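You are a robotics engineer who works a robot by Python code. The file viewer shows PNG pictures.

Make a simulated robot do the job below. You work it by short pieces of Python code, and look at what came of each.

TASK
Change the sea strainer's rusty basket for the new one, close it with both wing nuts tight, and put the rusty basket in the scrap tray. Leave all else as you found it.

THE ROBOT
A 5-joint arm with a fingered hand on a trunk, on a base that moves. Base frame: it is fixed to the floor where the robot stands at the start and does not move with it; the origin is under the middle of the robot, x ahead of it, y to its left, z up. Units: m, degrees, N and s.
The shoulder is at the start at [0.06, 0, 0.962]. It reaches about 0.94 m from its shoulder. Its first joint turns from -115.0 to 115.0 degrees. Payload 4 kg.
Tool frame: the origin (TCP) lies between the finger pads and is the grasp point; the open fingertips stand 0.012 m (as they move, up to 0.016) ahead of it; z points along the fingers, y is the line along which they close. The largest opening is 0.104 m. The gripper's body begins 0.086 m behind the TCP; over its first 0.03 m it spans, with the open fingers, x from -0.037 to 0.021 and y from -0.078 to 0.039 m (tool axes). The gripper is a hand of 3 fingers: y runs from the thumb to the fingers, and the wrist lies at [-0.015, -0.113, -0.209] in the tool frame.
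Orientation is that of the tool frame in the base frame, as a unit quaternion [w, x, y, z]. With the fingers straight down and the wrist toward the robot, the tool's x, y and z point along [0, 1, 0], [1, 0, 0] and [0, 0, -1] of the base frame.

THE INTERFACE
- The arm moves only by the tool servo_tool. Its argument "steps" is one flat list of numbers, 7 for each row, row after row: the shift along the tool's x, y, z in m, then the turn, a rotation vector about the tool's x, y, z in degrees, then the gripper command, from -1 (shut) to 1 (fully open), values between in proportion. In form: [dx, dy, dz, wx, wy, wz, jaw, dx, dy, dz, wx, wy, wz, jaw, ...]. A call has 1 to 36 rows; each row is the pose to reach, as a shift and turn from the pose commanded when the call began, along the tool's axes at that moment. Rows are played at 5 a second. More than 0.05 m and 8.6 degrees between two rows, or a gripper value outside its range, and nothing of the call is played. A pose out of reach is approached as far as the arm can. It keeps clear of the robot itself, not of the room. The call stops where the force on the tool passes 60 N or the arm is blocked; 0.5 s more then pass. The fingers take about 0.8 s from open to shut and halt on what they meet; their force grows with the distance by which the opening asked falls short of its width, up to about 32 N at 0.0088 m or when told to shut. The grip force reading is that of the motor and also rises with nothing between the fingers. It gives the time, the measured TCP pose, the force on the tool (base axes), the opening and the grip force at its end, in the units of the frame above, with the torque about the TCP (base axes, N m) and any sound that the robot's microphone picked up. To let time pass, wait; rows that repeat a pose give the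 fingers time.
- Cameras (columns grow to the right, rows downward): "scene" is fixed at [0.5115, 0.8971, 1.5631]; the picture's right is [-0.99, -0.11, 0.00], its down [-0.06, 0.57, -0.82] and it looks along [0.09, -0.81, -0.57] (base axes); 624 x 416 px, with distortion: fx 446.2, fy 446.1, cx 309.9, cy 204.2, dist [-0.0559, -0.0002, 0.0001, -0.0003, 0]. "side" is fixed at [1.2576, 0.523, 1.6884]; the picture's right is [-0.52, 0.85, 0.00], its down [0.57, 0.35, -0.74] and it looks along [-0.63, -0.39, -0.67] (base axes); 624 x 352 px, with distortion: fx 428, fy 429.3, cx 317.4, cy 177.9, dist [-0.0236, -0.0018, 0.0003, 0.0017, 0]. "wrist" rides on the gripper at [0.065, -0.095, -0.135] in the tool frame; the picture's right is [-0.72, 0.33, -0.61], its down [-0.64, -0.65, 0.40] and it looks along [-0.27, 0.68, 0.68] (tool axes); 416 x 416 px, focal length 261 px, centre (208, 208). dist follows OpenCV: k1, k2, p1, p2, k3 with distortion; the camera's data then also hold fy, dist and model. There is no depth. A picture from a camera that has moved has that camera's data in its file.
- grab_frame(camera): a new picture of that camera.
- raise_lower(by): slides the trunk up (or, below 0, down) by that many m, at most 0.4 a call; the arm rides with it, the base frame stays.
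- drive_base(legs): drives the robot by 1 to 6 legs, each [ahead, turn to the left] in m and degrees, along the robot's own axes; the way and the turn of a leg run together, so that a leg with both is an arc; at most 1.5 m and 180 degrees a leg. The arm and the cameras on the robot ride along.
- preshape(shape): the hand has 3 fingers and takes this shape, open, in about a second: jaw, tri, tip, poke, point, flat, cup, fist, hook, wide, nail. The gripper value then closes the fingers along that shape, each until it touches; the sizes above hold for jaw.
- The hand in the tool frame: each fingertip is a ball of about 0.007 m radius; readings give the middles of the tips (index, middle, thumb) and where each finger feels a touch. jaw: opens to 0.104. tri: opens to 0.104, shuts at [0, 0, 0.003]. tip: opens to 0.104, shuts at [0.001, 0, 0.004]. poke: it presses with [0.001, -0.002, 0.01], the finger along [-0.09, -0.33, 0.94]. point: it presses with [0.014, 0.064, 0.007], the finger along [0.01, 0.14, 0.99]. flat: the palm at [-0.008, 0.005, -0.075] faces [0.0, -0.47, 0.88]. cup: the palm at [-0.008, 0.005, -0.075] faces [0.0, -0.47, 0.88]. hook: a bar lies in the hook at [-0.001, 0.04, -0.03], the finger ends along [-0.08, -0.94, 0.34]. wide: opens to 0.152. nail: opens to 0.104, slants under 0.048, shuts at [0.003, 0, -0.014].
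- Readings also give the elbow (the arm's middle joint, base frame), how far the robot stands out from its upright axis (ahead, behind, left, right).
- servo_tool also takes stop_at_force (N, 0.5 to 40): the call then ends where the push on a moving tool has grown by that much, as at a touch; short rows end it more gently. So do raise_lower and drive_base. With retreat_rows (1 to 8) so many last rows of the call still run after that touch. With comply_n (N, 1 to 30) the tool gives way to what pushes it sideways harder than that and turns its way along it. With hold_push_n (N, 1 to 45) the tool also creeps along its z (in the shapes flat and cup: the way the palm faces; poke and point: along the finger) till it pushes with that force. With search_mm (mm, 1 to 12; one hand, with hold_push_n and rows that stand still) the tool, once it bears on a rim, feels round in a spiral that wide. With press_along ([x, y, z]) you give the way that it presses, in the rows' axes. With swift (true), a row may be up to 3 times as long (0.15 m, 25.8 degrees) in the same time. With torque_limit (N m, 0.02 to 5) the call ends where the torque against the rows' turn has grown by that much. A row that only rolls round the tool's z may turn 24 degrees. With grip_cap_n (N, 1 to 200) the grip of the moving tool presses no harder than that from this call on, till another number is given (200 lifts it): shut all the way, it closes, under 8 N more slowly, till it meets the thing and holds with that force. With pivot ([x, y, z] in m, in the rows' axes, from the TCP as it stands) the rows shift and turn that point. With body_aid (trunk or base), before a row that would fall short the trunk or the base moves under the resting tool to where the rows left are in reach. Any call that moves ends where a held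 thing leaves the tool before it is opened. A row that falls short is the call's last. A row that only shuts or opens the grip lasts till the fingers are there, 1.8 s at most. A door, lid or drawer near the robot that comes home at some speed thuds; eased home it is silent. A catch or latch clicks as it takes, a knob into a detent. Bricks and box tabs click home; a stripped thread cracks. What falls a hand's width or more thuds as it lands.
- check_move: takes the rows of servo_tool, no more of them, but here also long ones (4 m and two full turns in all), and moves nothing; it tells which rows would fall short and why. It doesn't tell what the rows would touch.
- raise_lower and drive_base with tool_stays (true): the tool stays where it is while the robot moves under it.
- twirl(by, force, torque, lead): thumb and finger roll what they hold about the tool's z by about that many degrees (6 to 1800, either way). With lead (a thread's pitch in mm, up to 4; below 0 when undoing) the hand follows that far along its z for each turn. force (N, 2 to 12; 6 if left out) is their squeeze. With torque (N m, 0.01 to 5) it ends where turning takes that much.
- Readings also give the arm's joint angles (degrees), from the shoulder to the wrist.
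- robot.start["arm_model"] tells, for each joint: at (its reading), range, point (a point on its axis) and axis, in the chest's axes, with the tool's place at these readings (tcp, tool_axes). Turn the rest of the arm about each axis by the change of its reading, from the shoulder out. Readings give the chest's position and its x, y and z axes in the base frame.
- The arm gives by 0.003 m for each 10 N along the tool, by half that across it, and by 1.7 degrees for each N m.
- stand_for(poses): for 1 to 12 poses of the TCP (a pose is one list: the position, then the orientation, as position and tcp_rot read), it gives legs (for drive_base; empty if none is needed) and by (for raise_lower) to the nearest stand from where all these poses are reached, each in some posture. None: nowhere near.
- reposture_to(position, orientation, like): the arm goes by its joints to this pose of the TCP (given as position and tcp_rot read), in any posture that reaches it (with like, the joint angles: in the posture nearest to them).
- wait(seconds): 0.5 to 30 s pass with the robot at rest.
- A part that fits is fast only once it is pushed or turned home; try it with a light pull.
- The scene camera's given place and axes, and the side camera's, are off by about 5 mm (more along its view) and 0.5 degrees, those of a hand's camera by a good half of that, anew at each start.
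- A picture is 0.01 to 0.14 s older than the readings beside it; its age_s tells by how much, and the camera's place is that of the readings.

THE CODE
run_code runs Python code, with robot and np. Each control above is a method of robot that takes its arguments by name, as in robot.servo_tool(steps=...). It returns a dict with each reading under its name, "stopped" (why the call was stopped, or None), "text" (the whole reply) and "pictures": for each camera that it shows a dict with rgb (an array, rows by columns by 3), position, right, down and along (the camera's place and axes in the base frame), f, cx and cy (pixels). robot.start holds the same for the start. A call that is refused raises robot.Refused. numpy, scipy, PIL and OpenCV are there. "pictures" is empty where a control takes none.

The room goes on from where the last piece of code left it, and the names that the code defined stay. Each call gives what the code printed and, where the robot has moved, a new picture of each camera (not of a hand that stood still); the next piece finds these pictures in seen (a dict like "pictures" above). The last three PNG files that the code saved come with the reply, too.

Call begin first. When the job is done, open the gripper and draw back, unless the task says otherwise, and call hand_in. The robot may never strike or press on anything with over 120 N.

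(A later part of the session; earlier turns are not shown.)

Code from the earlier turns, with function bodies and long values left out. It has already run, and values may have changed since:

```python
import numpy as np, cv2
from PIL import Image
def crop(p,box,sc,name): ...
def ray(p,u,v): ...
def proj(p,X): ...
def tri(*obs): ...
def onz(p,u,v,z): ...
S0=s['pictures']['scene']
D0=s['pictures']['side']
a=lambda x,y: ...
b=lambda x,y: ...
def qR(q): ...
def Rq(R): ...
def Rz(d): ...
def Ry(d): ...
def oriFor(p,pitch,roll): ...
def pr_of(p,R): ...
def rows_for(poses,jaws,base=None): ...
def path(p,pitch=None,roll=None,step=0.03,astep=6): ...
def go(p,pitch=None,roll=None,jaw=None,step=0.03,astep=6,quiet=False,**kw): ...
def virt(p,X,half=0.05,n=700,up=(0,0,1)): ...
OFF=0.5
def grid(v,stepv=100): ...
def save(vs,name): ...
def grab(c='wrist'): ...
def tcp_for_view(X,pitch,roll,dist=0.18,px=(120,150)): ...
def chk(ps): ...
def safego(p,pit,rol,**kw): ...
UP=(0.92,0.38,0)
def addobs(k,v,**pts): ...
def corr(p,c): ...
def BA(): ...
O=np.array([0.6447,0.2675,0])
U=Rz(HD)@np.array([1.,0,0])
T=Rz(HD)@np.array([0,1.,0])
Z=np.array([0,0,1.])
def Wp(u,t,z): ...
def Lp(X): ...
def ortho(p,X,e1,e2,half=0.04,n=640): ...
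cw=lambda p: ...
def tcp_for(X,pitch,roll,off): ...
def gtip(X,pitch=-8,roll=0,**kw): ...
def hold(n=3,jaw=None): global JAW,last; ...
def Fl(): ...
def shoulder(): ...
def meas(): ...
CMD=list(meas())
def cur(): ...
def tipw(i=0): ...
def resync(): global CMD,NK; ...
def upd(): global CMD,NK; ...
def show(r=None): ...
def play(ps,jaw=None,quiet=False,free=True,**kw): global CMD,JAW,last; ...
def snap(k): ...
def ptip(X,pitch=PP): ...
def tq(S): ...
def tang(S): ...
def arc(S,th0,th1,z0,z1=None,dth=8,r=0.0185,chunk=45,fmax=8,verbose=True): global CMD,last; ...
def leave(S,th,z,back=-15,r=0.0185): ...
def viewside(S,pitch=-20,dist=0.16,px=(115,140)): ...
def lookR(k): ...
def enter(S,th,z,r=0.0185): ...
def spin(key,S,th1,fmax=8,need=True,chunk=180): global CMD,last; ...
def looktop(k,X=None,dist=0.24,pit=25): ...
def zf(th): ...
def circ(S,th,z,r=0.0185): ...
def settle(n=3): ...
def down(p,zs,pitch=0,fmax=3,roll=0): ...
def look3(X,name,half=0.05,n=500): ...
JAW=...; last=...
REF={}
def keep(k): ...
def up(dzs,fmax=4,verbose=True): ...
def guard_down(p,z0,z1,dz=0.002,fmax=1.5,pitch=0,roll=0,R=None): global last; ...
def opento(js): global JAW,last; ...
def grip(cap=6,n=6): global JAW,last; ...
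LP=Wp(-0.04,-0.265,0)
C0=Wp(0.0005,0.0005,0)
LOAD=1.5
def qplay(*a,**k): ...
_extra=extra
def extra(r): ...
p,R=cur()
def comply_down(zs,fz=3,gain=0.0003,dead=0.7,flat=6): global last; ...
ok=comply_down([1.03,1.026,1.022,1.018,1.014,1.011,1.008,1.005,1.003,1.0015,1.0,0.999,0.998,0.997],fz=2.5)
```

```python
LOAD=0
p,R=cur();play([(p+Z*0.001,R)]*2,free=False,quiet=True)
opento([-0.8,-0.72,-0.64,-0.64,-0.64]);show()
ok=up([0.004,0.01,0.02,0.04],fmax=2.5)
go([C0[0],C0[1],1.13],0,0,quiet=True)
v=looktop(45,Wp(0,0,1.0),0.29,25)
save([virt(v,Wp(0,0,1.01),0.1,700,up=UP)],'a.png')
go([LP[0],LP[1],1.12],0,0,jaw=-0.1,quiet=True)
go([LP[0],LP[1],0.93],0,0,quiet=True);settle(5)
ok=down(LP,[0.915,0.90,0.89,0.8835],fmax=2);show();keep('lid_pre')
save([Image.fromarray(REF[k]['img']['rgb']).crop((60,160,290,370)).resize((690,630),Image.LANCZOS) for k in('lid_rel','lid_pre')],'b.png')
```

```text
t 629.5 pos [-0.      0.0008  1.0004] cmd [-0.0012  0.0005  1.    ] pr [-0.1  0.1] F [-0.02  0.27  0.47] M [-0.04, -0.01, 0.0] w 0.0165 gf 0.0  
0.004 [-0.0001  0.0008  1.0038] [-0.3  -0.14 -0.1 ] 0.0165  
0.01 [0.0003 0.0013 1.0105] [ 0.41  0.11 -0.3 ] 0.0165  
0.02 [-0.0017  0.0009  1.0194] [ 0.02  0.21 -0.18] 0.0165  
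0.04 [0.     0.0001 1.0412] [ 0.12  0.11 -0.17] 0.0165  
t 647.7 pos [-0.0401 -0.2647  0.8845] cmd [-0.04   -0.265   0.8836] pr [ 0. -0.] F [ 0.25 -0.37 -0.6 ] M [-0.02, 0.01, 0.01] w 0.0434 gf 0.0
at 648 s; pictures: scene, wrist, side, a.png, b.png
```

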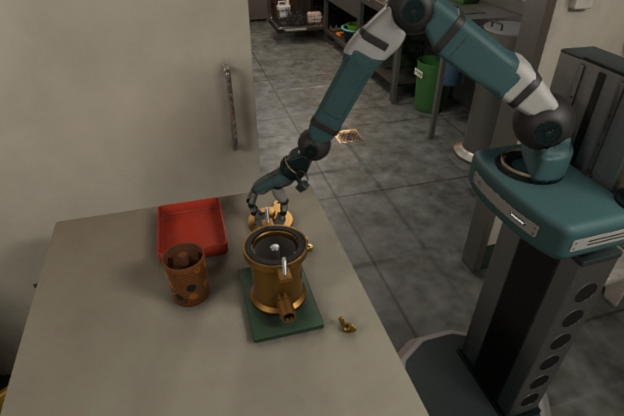

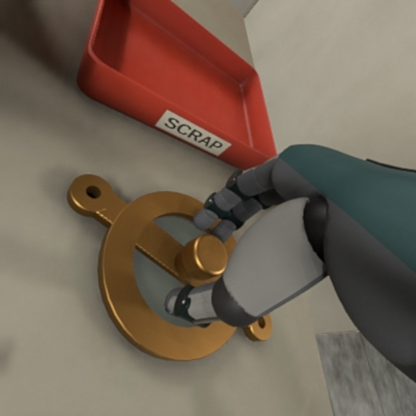

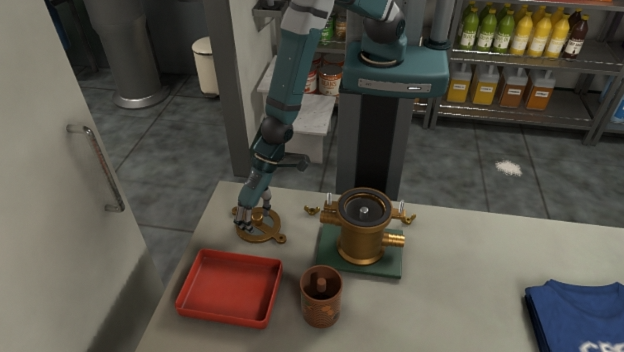

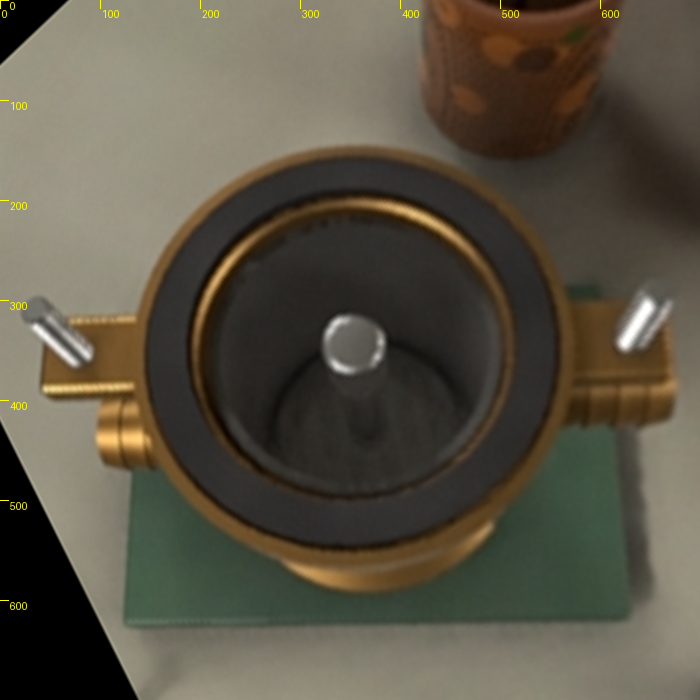

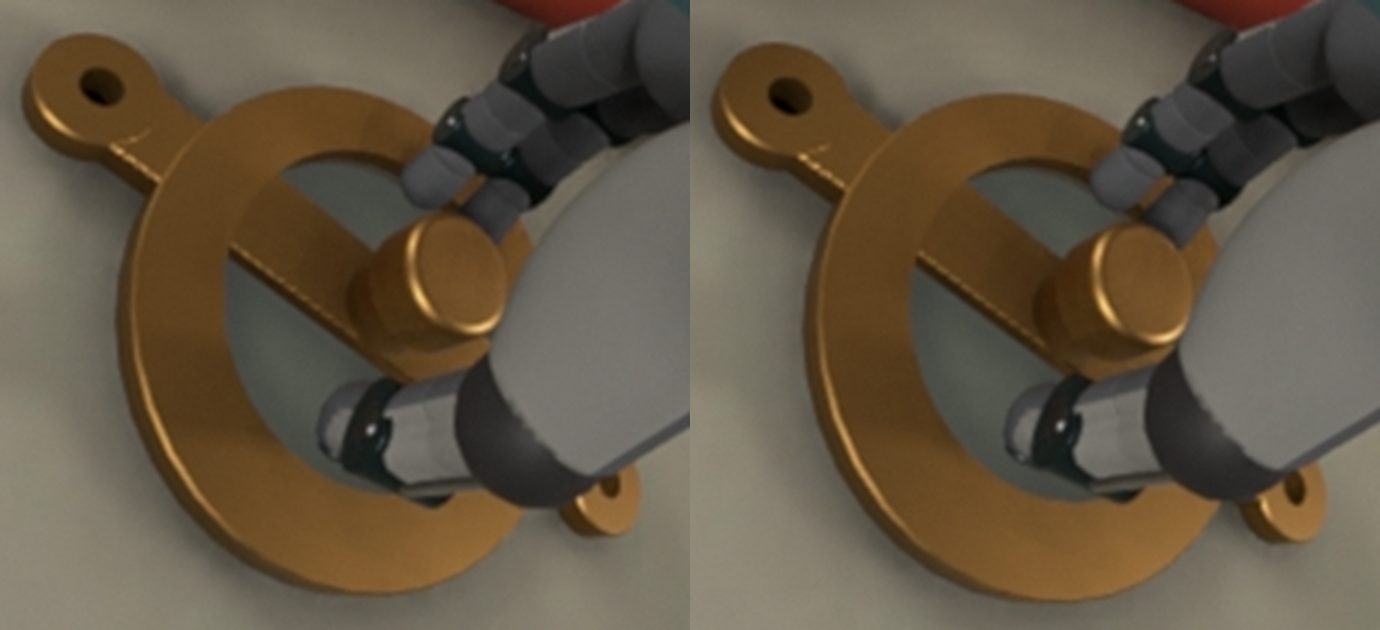

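```python
LP2=LP-0.0007*cur()[1][:,1]
ok=down(LP2,[0.8822],fmax=2)
grip(cap=8);grip(cap=18,n=3);keep('lid2_on')
ok=up([0.002,0.004,0.008,0.02],fmax=10);LOAD=6.5;keep('lid2_up')
go([LP[0],LP[1],1.10],0,0,step=0.014,quiet=True)
go(Wp(0,0,1.10),0,0,step=0.014,astep=2,quiet=True)
go(Wp(0,0,1.085),0,0,step=0.006,quiet=True);settle(5)
down(Wp(0,0,0),[1.0784]);show();keep('lid2_over')
save([Image.fromarray(REF[k]['img']['rgb']).crop((50,155,290,375)).resize((720,660),Image.LANCZOS) for k in('lid_up','lid2_over')],'a.png')
look3(Wp(0,0,1.05),'b.png',0.11)
```

```text
t 652.5 pos [-0.0406 -0.2641  0.8823] cmd [-0.0406 -0.2646  0.8824] pr [ 0. -0.] F [ 0.34 -1.11  0.39] M [0.01, -0.05, -0.01] w 0.0158 gf 7.6  
[[0.0092, 0.0131, 0.0036], [-0.0082, 0.0122, 0.0042], [-0.0001, -0.0187, 0.0036]]
t 654.5 pos [-0.0406 -0.2643  0.8823] cmd [-0.0406 -0.2646  0.8824] pr [-0.2 -0. ] F [ 0.37  0.4  -0.07] M [-0.02, -0.07, -0.04] w 0.0141 gf 12.1  
[[0.01, 0.0115, 0.0041], [-0.0093, 0.011, 0.0035], [0.0002, -0.0182, 0.0023]]
0.002 [-0.0398 -0.2642  0.8831] [-0.24  0.03 -2.4 ] 0.0134  
0.004 [-0.041  -0.2663  0.8845] [ 0.13 -0.14 -5.41] 0.0129  
0.008 [-0.0397 -0.2648  0.8907] [ 0.12 -0.2  -6.98] 0.0128  
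0.02 [-0.0407 -0.2655  0.902 ] [ 0.31  0.04 -7.2 ] 0.0128  
t 671.3 pos [0.0004 0.0005 1.0788] cmd [0.0001 0.0001 1.0785] pr [-0.1 -0.1] F [-0.12  0.27 -6.77] M [-0.01, -0.02, -0.01] w 0.0127 gf 18.4
at 671 s; pictures: scene, wrist, side, a.png, b.png
```

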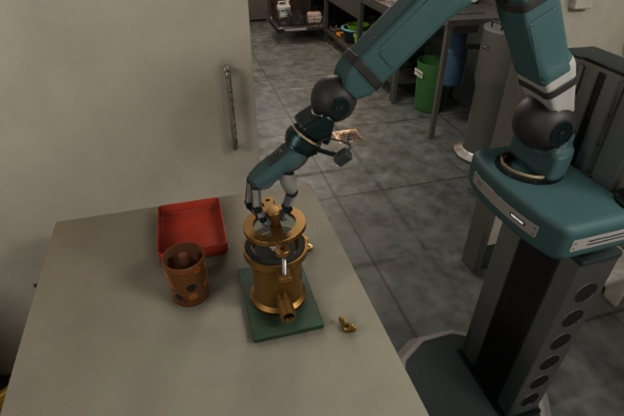

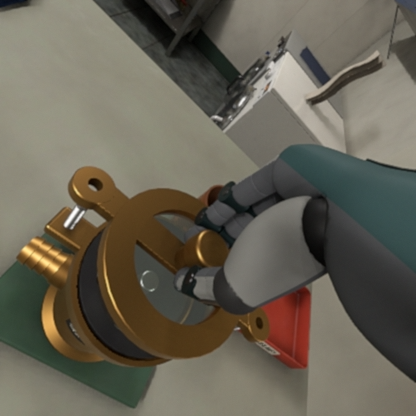

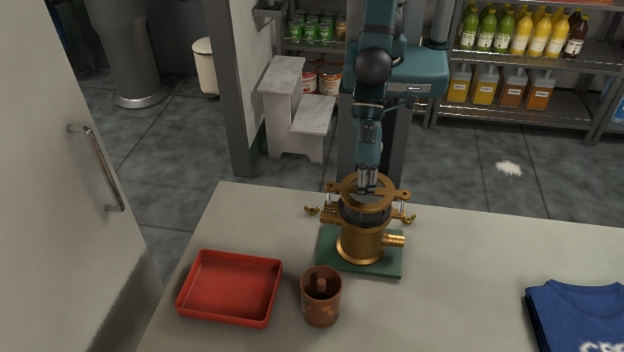

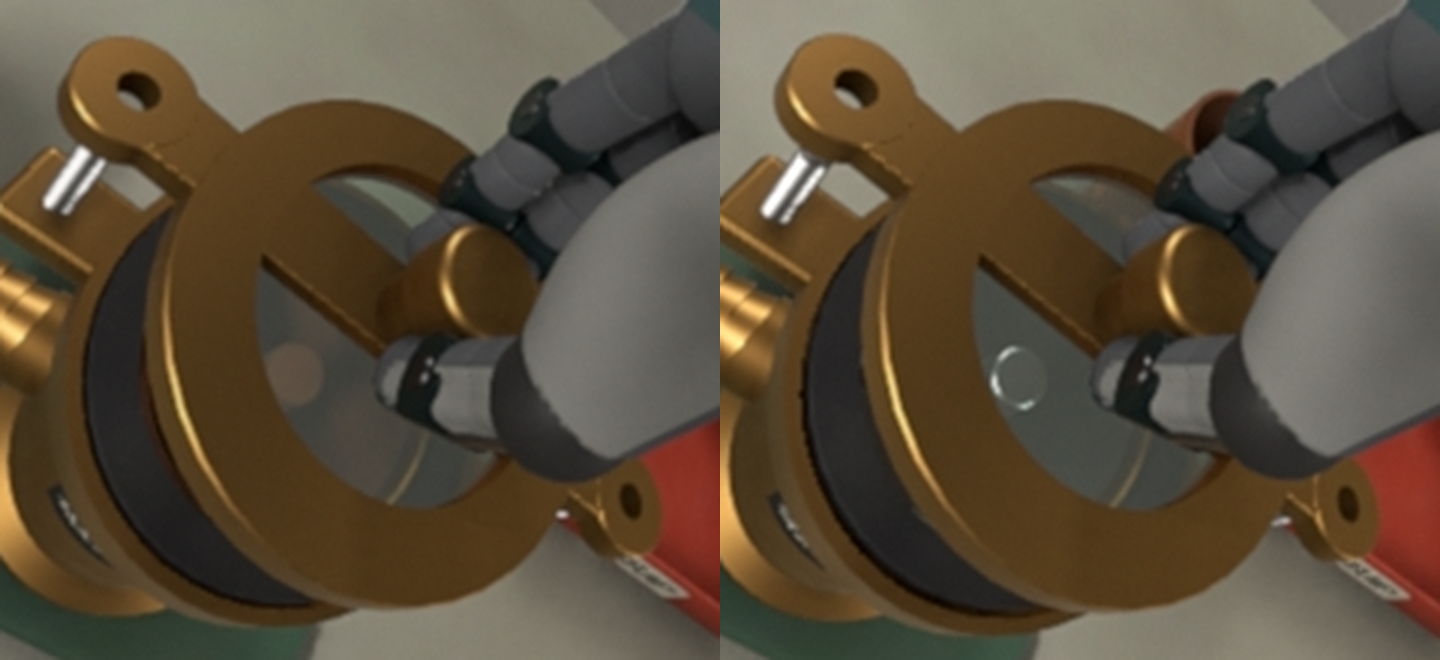

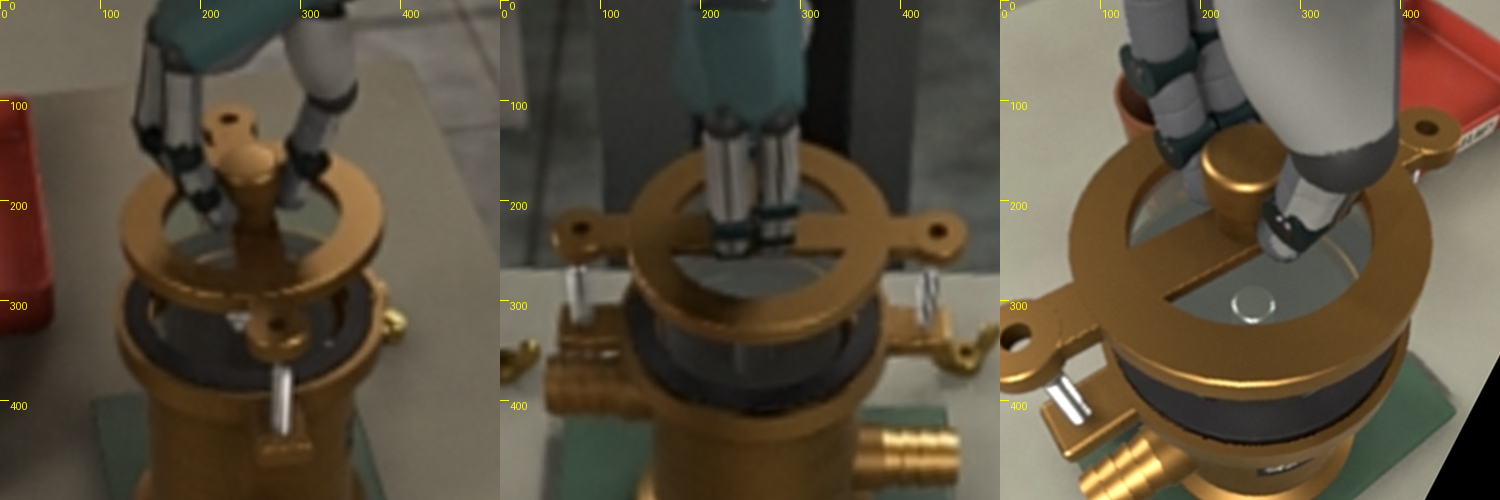

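```python
SLc=Wp(0,0.0777,1.047);SRc=Wp(0,-0.0777,1.047)
def axisview(p,S,half=0.03,n=360,zc=1.045):
    X=np.array([S[0],S[1],zc]);al=X-p['position'];al[2]=0;al/=np.linalg.norm(al);e1=np.cross(al,Z)
    return ortho(p,X,e1,Z,half,n),Lp(O+e1)[:2]
def six(sc,sd,w,name,zc=1.045):
    ims=[]
    for S in(SLc,SRc):
        for p in(sc,sd,w):
            if p is None: continue
            im,e=axisview(p,S,0.04,480,zc);ims.append(im);print(e,end=' ')
    k=len(ims)//2;W=Image.new('RGB',(480*k,960))
    for i,im in enumerate(ims):W.paste(im,(480*(i%k),480*(i//k)))
    W.save(name);print()
six(S0,D0,cw(REF['lid_on']['img']),'a.png')
six(grab('scene'),grab('side'),cw(grab()),'b.png')
```

```text
[-0.9765  0.2157] [0.121  0.9927] [ 0.1084 -0.9941] [-0.9854  0.17  ] [-0.1115  0.9938] [-0.8357 -0.5492] 
[-0.9765  0.2157] [0.121  0.9927] [ 0.1109 -0.9938] [-0.9854  0.17  ] [-0.1115  0.9938] [-0.8395 -0.5434]
at 671 s; pictures: a.png, b.png
```

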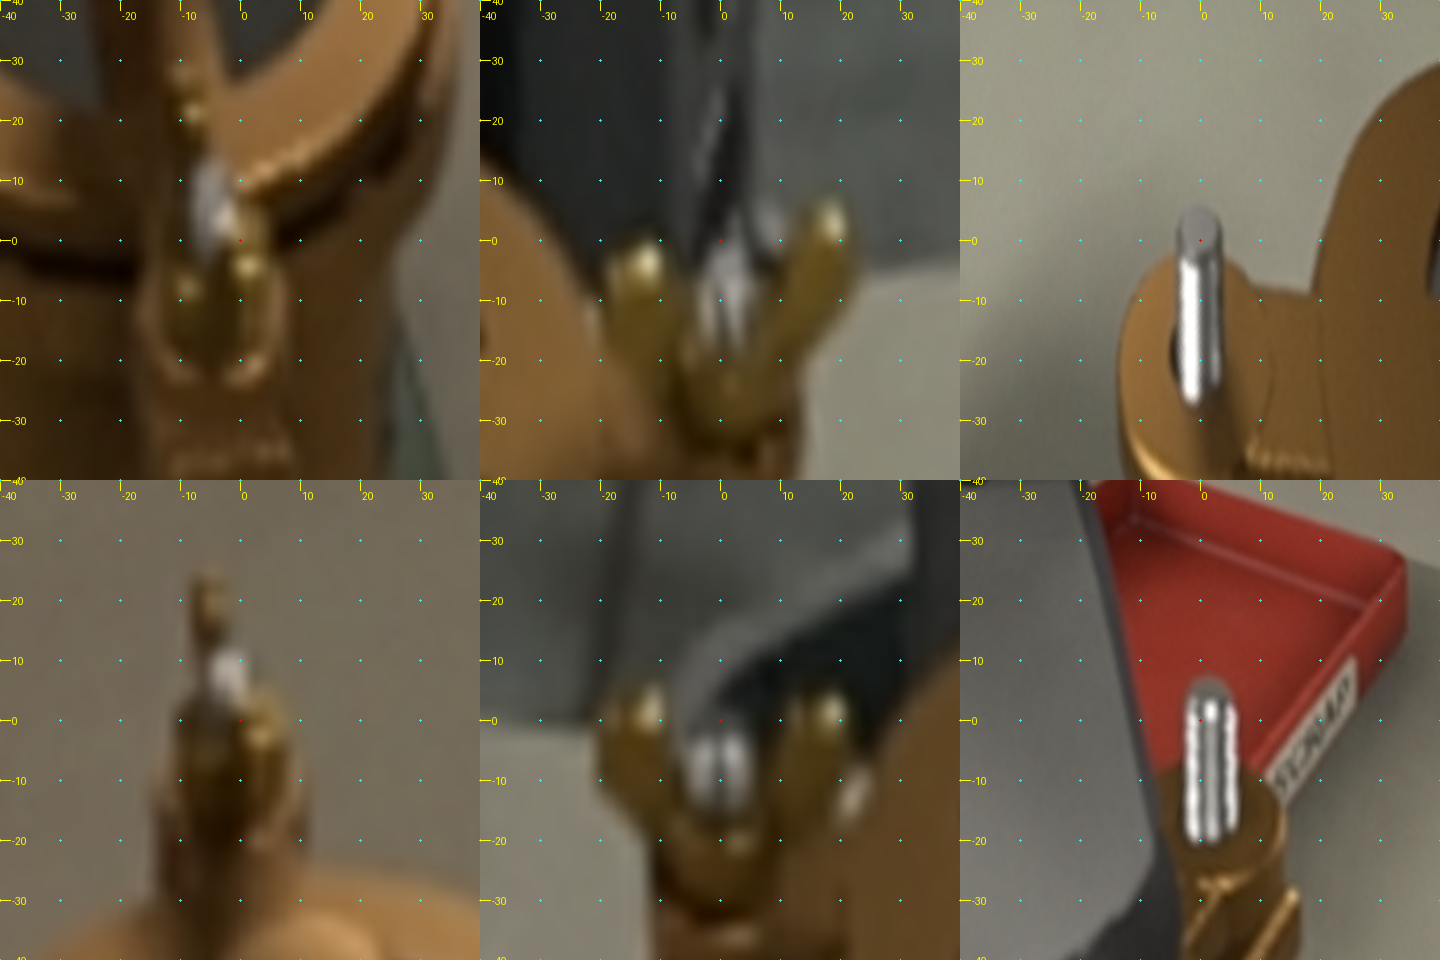

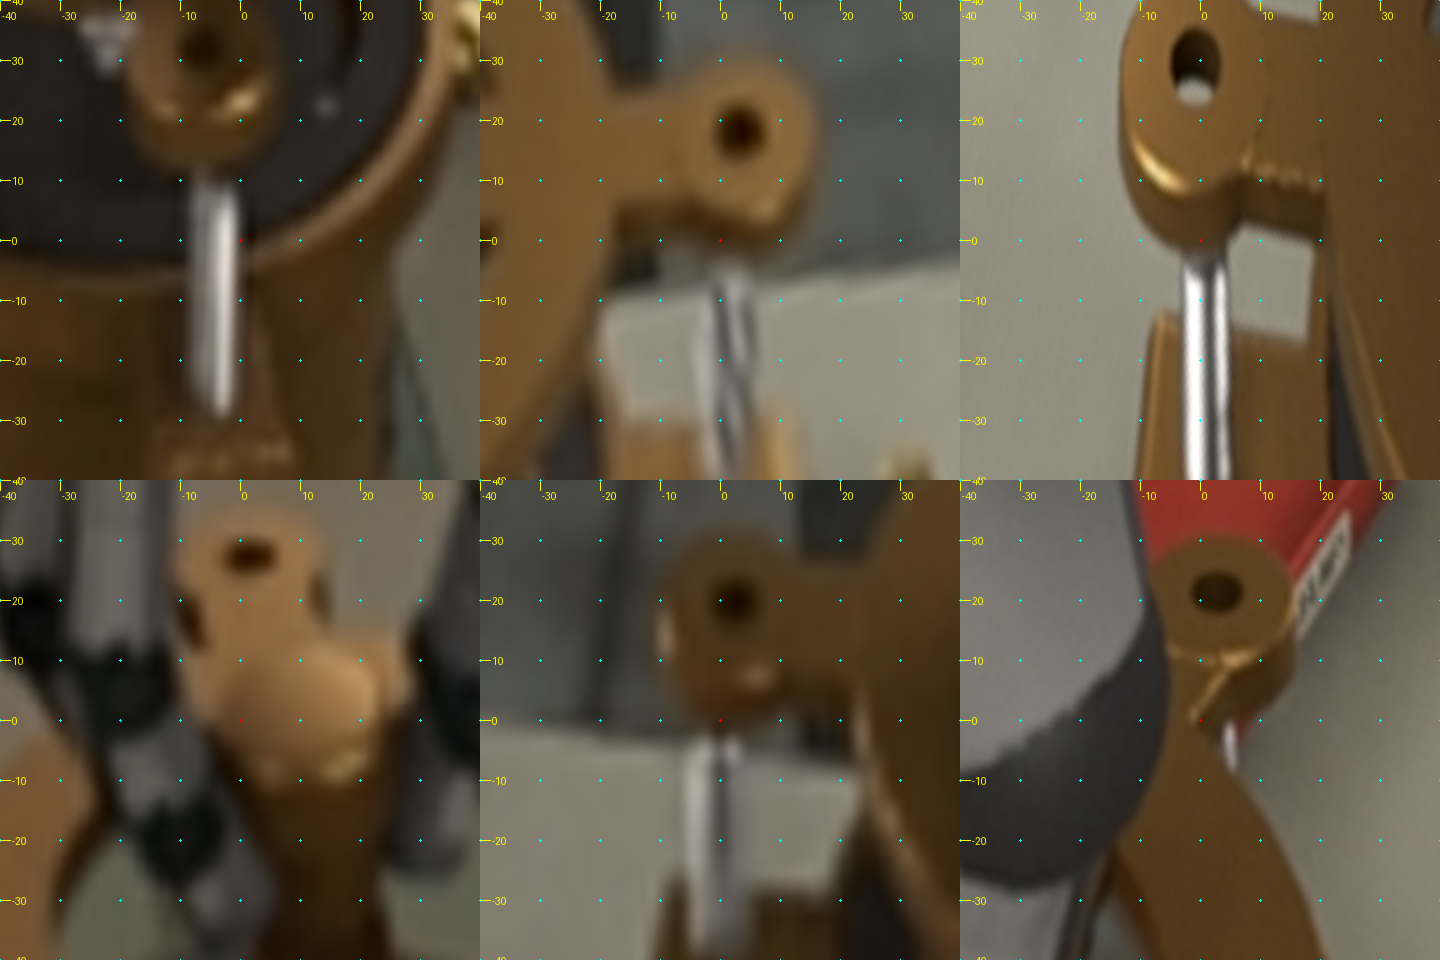

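```python
ROLL=-2.6
q=Wp(0.0004,-0.0017,1.0765)
ps=path(q,0,ROLL,astep=1);ps+=[ps[-1]]*2;play(ps,free=False)
six(grab('scene'),grab('side'),cw(grab()),'b.png')
```

```text
t 672.4 pos [-0.0003 -0.0028  1.0755] cmd [ 0.0004 -0.0017  1.0765] pr [ 0.2 -2.7] F [ 0.31 -0.08 -7.08] M [-0.03, 0.0, 0.0] w 0.0127 gf 18.2  
[-0.9765  0.2157] [0.121  0.9927] [ 0.1163 -0.9932] [-0.9854  0.17  ] [-0.1115  0.9938] [-0.8357 -0.5492]
at 672 s; pictures: scene, wrist, side, b.png
```

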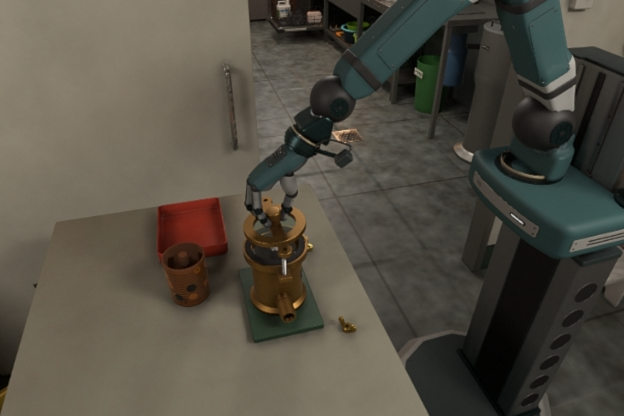

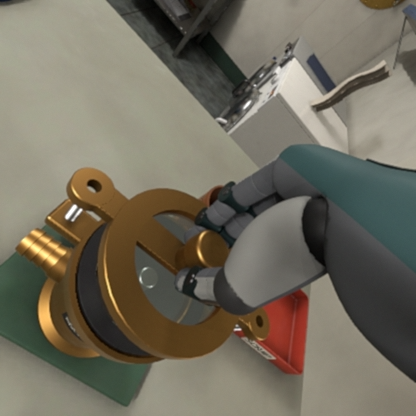

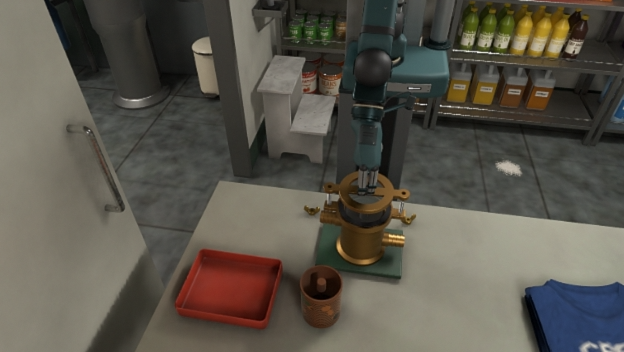

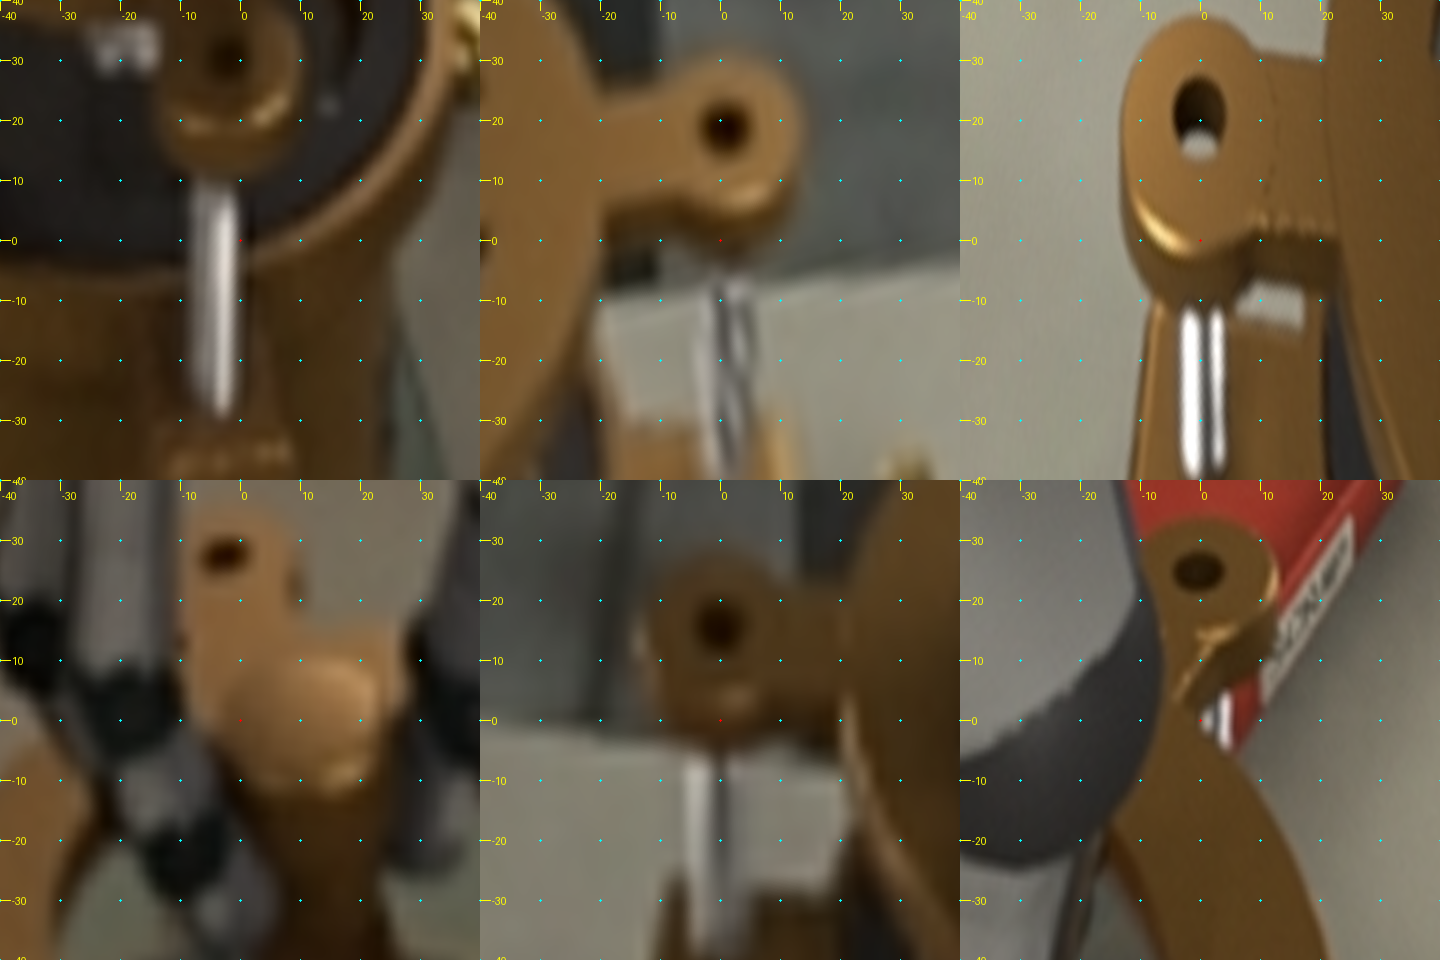

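```python
ROLL=-1.85
q=Wp(0.0012,-0.0021,1.075)
ps=path(q,0,ROLL,astep=1);ps+=[ps[-1]]*2;play(ps,free=False)
six(grab('scene'),grab('side'),cw(grab()),'a.png')
LOAD=6.8
ok=comply_down(np.arange(1.0735,1.0595,-0.0015),fz=2.5,dead=1.0)
six(grab('scene'),grab('side'),cw(grab()),'b.png')
```

```text
t 673.1 pos [ 0.0023 -0.0024  1.0746] cmd [ 0.0012 -0.0021  1.075 ] pr [ 0.1 -1.8] F [ 0.04  0.14 -6.56] M [0.02, 0.0, 0.0] w 0.0123 gf 17.9  
[-0.9765  0.2157] [0.121  0.9927] [ 0.1412 -0.99  ] [-0.9854  0.17  ] [-0.1115  0.9938] [-0.8384 -0.5451] 
1.0735 [ 0.0012 -0.0021] [ 0.0025 -0.0028  1.0734] [-0.03 -0.17 -6.64] [-0.01, -0.03, 0.0] 
1.072 [ 0.0012 -0.0021] [ 0.0024 -0.0035  1.0723] [ 0.26 -0.24 -6.78] [0.02, -0.01, 0.03] 
1.0705 [ 0.0012 -0.0021] [ 0.0009 -0.0027  1.0702] [ 0.    0.11 -6.94] [-0.03, -0.01, 0.04] 
1.069 [ 0.0012 -0.0021] [ 0.0026 -0.0028  1.0695] [-0.13 -0.21 -6.32] [0.0, 0.01, -0.04] 
1.0675 [ 0.0012 -0.0021] [ 0.0023 -0.0024  1.0674] [ 0.44  0.24 -5.89] [-0.05, -0.03, 0.0] 
1.066 [ 0.0012 -0.0021] [ 0.0021 -0.0026  1.067 ] [ 0.53  0.35 -4.86] [-0.02, -0.03, 0.02] 
1.0645 [ 0.0012 -0.0021] [ 0.0024 -0.0023  1.0672] [-0.28  0.64 -1.62] [-0.05, -0.03, 0.02] 
[-0.9765  0.2157] [0.121  0.9927] [ 0.1371 -0.9906] [-0.9854  0.17  ] [-0.1115  0.9938] [-0.8359 -0.5489]
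at 678 s; pictures: scene, wrist, side, a.png, b.png
```

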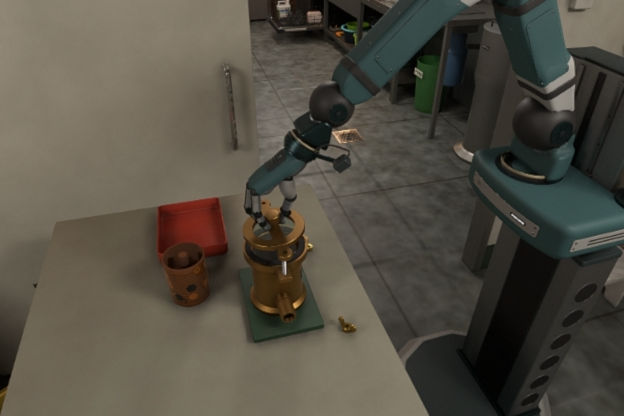

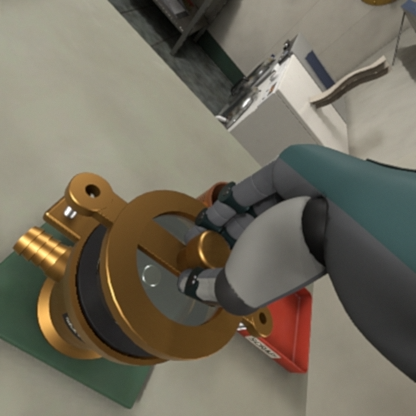

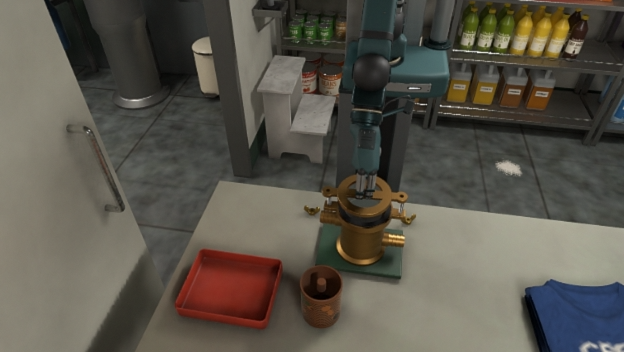

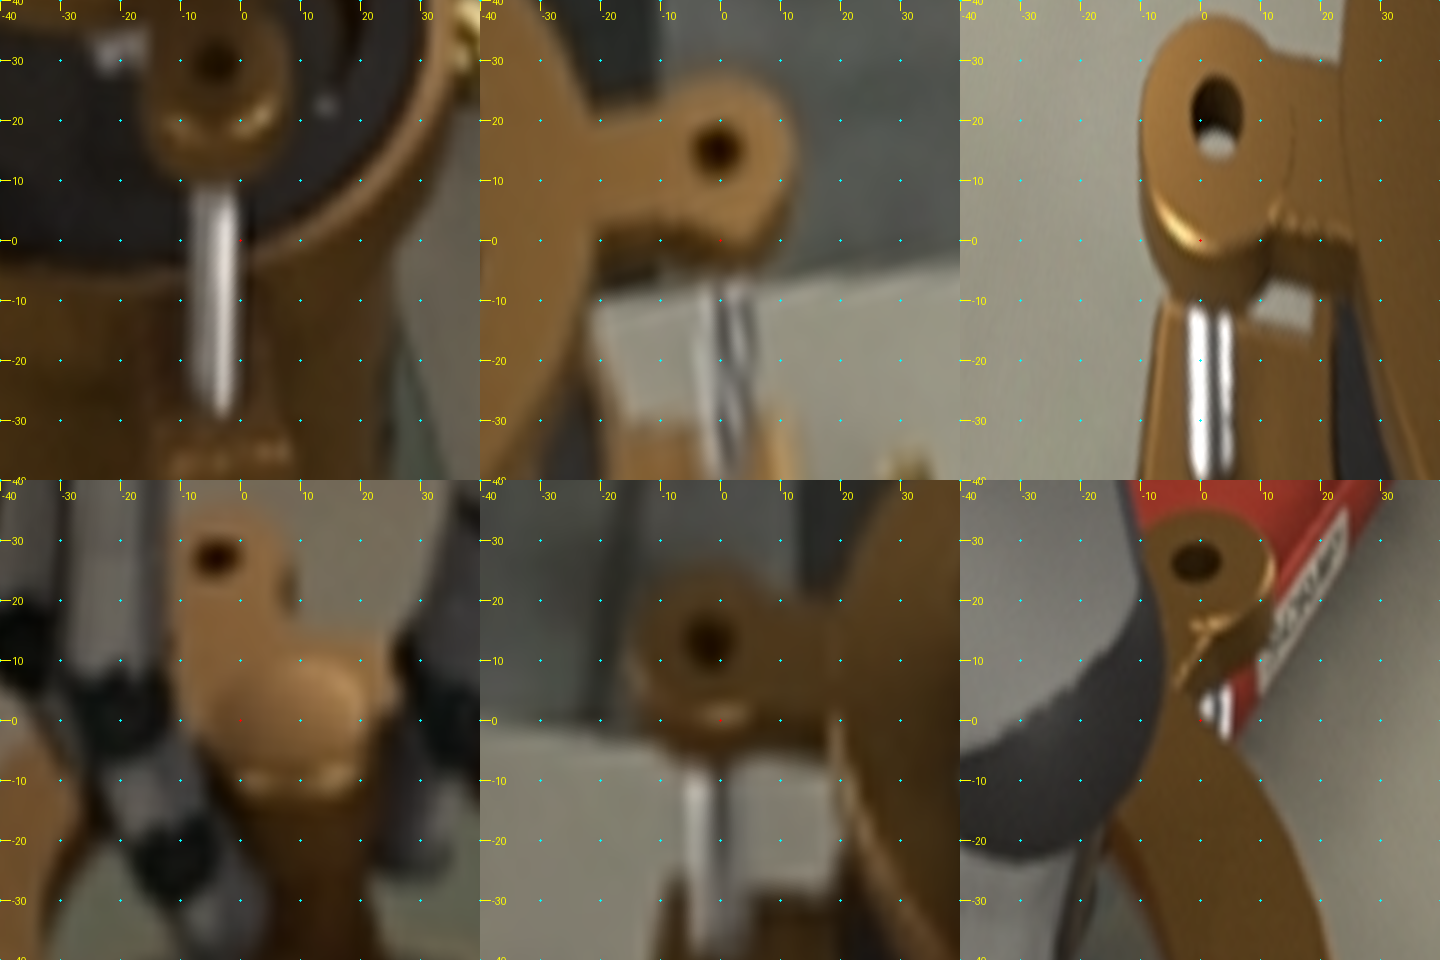

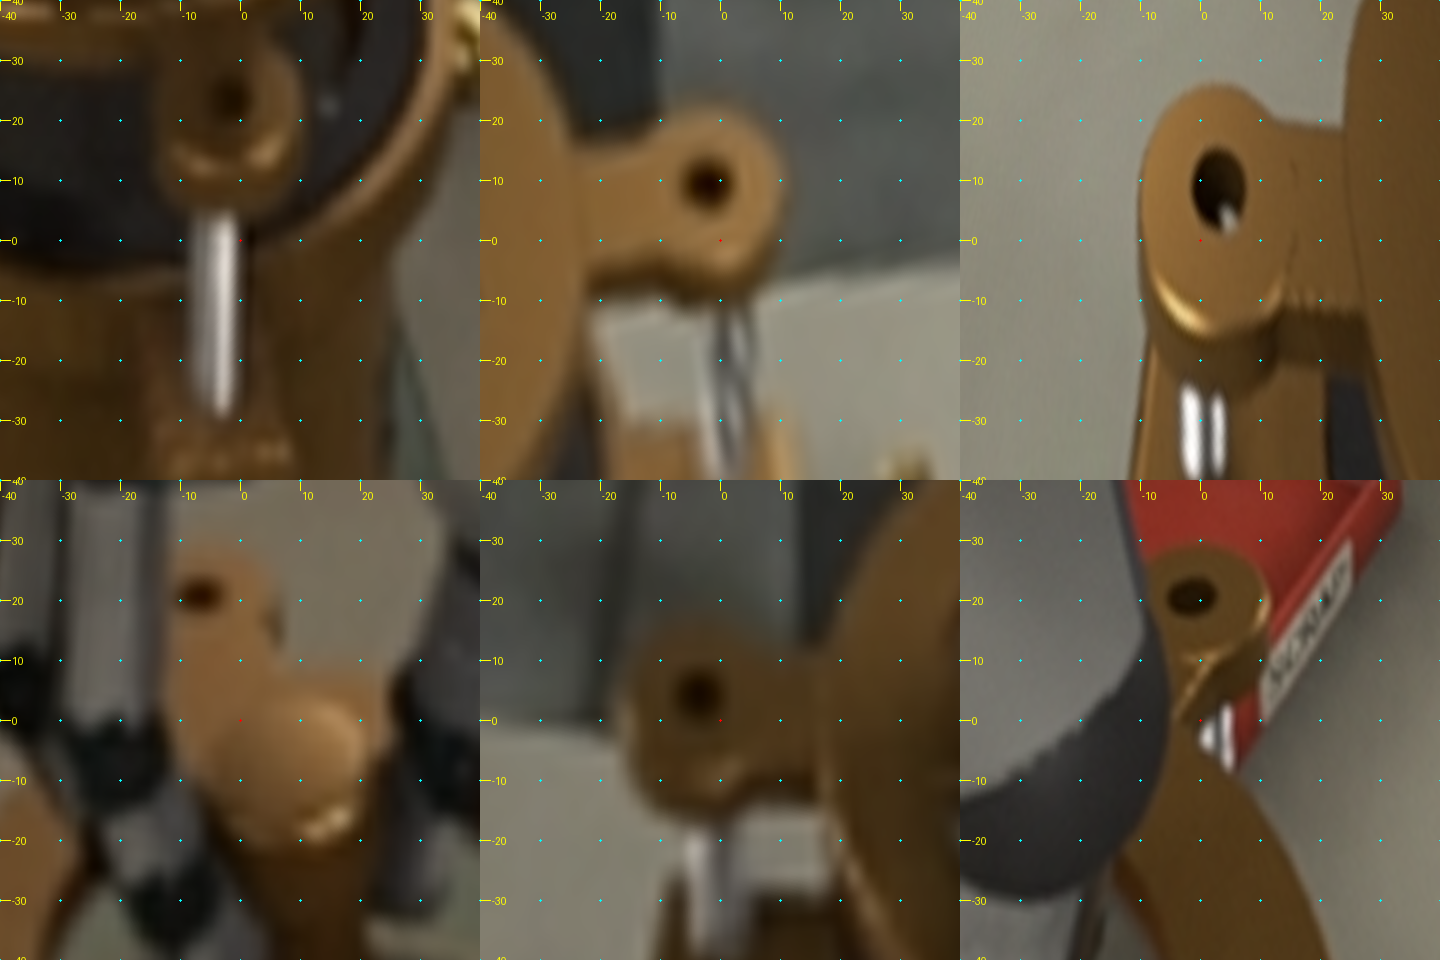

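```python
def blob(p,S,zc,half=0.012,n=240):
    X=np.array([S[0],S[1],zc]);al=X-p['position'];al[2]=0;al/=np.linalg.norm(al);e1=np.cross(al,Z)
    u,v=np.meshgrid(np.arange(n),np.arange(n));xs=(u-n/2)*2*half/n;ys=-(v-n/2)*2*half/n
    Q=X+xs.ravel()[:,None]*e1+ys.ravel()[:,None]*Z;px=proj(p,Q)-OFF
    g=cv2.remap(p['rgb'][...,0].astype('f4'),px[:,0].reshape(n,n).astype('f4'),px[:,1].reshape(n,n).astype('f4'),cv2.INTER_CUBIC)
    gs=cv2.GaussianBlur(g,(0,0),12);m=np.hypot(xs,ys)<half*0.75
    i=np.unravel_index(np.argmin(np.where(m,gs,999)),g.shape)
    r=np.hypot(xs-xs[i],ys-ys[i]);ring=np.median(g[(r>0.006)&(r<0.008)]);thr=gs[i]+0.7*(ring-gs[i])
    w=np.clip(thr-g,0,None)*(r<0.0065)
    return (w*xs).sum()/w.sum()*1000,(w*ys).sum()/w.sum()*1000+(zc-1.045)*1000,Lp(O+e1)[:2]
def lidoff():
    sc,sd=grab('scene'),grab('side');dz=cur()[0][2]-1.075;out=[]
    for S,z1,z2,b1,b2 in((SLc,0.030,0.015,-4.5,1.2),(SRc,0.027,0.013,-2.7,-0.7)):
        x1,y1,e1=blob(sc,S+U*0.003,1.045+z1+dz);x2,y2,e2=blob(sd,S,1.045+z2+dz)
        x1+=3*e1[0]
        o=np.linalg.solve(np.array([e1,e2]),[x1-b1,x2-b2]);out.append(o)
    L,Rr=out;print('L',L.round(1),'R',Rr.round(1),'centre',((L+Rr)/2).round(1),'yaw',round(np.degrees((Rr[0]-L[0])/155.4),2),'pr',np.round(pr_of(*meas()),1),Lp(last['position']),Fl())
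    return (L+Rr)/2,np.degrees((Rr[0]-L[0])/155.4)
lidoff();print(last['fingertips'])
p,R=cur();q=p.copy();q[2]=1.071;play([(q,R)]*3,free=False,quiet=True)
lidoff();print(last['fingertips'])
last=robot.wait(seconds=3);lidoff()
six(grab('scene'),grab('side'),cw(grab()),'b.png')
```

```text
L [-3.2 -3. ] R [ 4.8 -2.3] centre [ 0.8 -2.6] yaw 2.96 pr [ 0.2 -1.9] [ 0.0024 -0.0023  1.0672] [-0.28  0.64 -1.62]
[[0.0094, 0.0121, 0.0036], [-0.0099, 0.011, 0.0042], [-0.0011, -0.017, 0.0029]]
L [-2.8 -2.1] R [ 3.8 -1.1] centre [ 0.5 -1.6] yaw 2.46 pr [ 0.3 -1.9] [ 0.001  -0.0027  1.0706] [-0.22  0.05 -6.82]
[[0.0094, 0.0121, 0.0036], [-0.0099, 0.011, 0.0042], [-0.0011, -0.017, 0.0029]]
L [-1.4 -1.9] R [ 2.2 -1.1] centre [ 0.4 -1.5] yaw 1.33 pr [ 0.1 -1.9] [ 0.0011 -0.0026  1.0709] [ 0.12  0.   -6.68]
[-0.9765  0.2157] [0.121  0.9927] [ 0.1248 -0.9922] [-0.9854  0.17  ] [-0.1115  0.9938] [-0.8392 -0.5439]
at 682 s; pictures: scene, wrist, side, b.png
```

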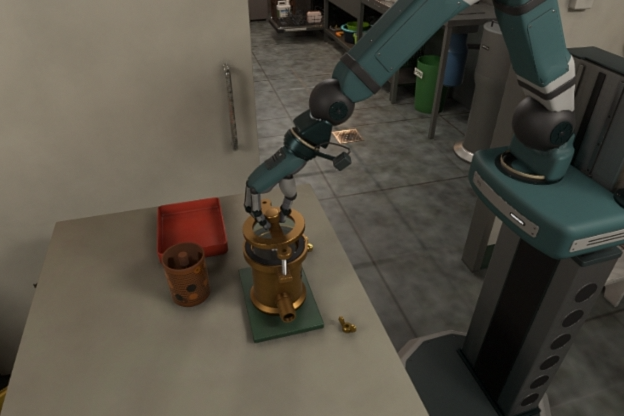

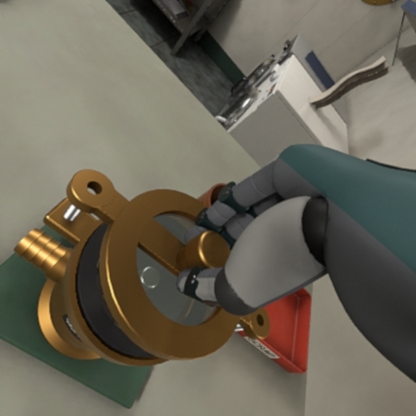

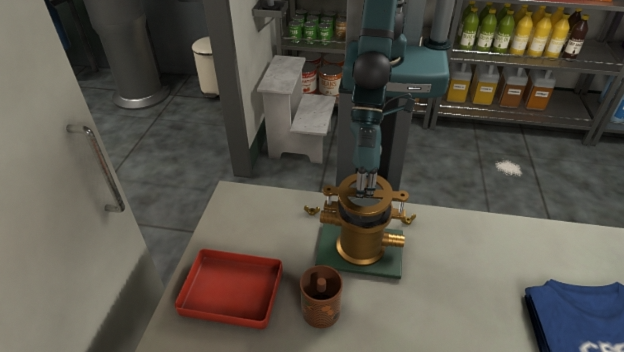

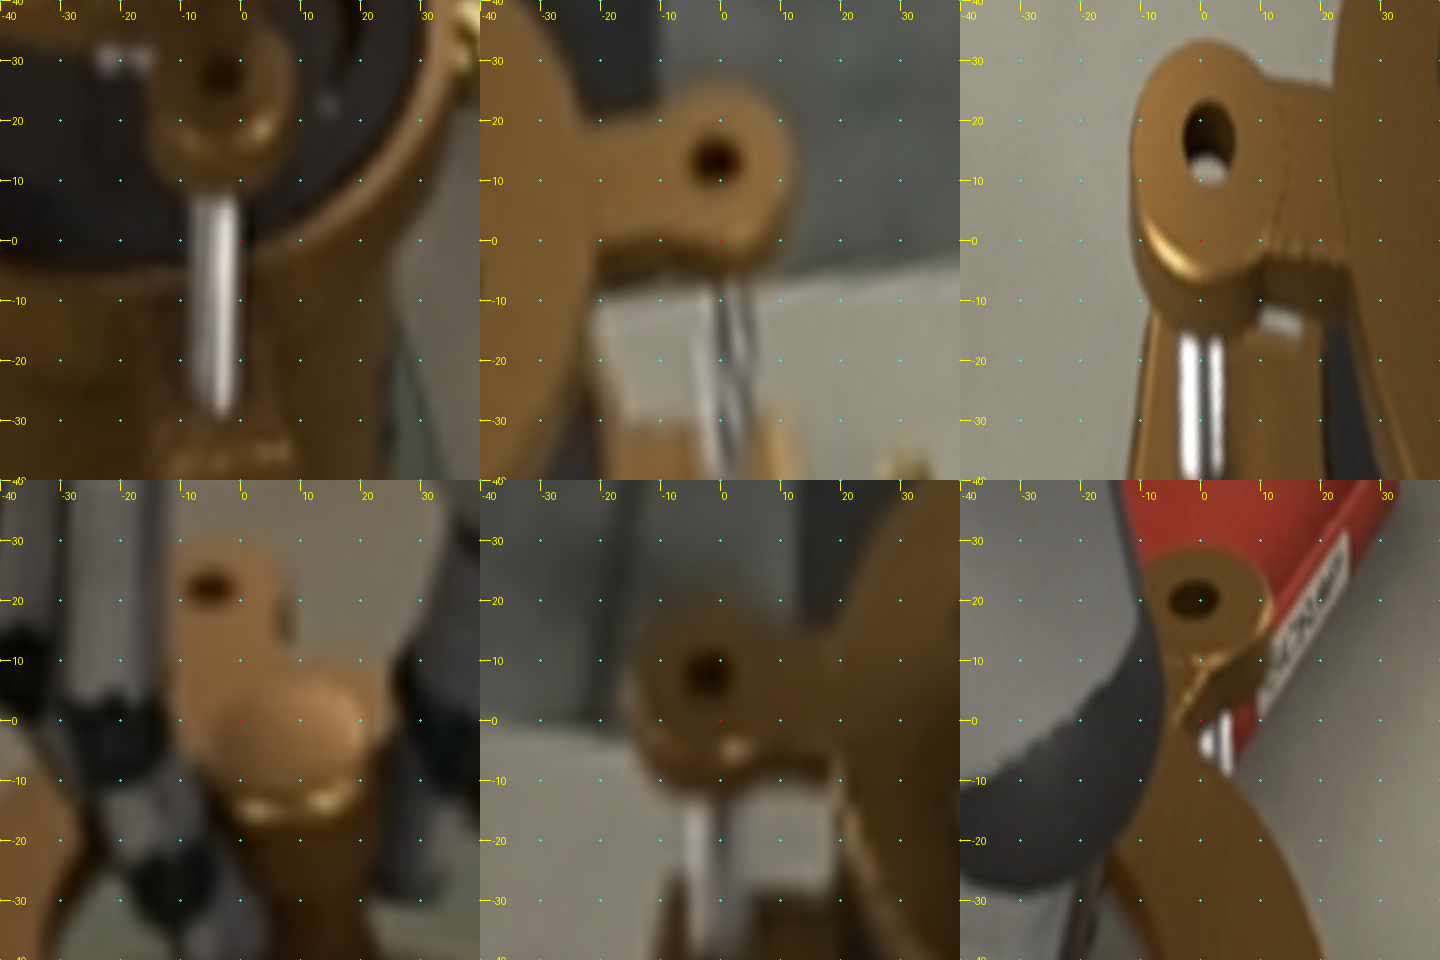

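```python
res=[]
for i in range(6):
    last=robot.wait(seconds=0.7);res.append(lidoff())
c=np.mean([r[0] for r in res[-3:]],0);yw=np.mean([r[1] for r in res[-3:]])
p,R=cur();ROLL+=yw/0.9
q=p-(U*c[0]+T*c[1])/1000+Z*0.001
ps=[(q,oriFor(q,0,ROLL))]*3;play(ps,free=False,quiet=True);print('roll',ROLL)
for i in range(5):
    lidoff();last=robot.wait(seconds=0.7)
```

```text
L [-1.4 -1.9] R [ 2.2 -1.1] centre [ 0.4 -1.5] yaw 1.34 pr [ 0.1 -1.9] [ 0.0011 -0.0026  1.0709] [-0.1   0.2  -6.44]
L [-1.4 -1.9] R [ 2.2 -1.1] centre [ 0.4 -1.5] yaw 1.33 pr [ 0.1 -1.9] [ 0.0011 -0.0026  1.0709] [-0.19  0.01 -6.63]
L [-1.5 -1.9] R [ 2.3 -1.1] centre [ 0.4 -1.5] yaw 1.37 pr [ 0.1 -1.9] [ 0.0011 -0.0026  1.0709] [-0.4  -0.02 -6.3 ]
L [-1.6 -1.9] R [ 2.3 -1. ] centre [ 0.4 -1.5] yaw 1.41 pr [ 0.1 -1.9] [ 0.0011 -0.0026  1.0709] [-0.17 -0.04 -6.55]
L [-1.5 -1.9] R [ 2.3 -1. ] centre [ 0.4 -1.4] yaw 1.37 pr [ 0.1 -1.9] [ 0.0011 -0.0026  1.0709] [-0.28 -0.21 -6.87]
L [-1.5 -1.9] R [ 2.2 -1.1] centre [ 0.4 -1.5] yaw 1.38 pr [ 0.1 -1.9] [ 0.0011 -0.0026  1.0709] [-0.03  0.23 -6.78]
roll -0.30633278139322884
L [-0.2 -0.3] R [0.8 0.8] centre [0.3 0.3] yaw 0.38 pr [ 0.  -0.4] [ 0.0019 -0.001   1.0721] [-0.12  0.3  -6.47]
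L [-0.4 -0.3] R [0.7 0.8] centre [0.2 0.2] yaw 0.39 pr [ 0.1 -0.6] [ 0.0019 -0.001   1.072 ] [ 0.03  0.01 -6.81]
L [-0.4 -0.3] R [0.8 0.9] centre [0.2 0.3] yaw 0.44 pr [ 0.1 -0.6] [ 0.0019 -0.001   1.072 ] [ 0.04  0.06 -6.62]
L [-4.9  0.1] R [7.6 1.7] centre [1.3 0.9] yaw 4.61 pr [ 0.1 -0.6] [ 0.0019 -0.001   1.072 ] [ 0.   -0.12 -6.86]
L [-3.9  0.3] R [5.7 1.7] centre [0.9 1. ] yaw 3.51 pr [ 0.1 -0.6] [ 0.0019 -0.0011  1.072 ] [ 0.16  0.24 -6.96]
at 691 s; pictures: scene, wrist, side
```

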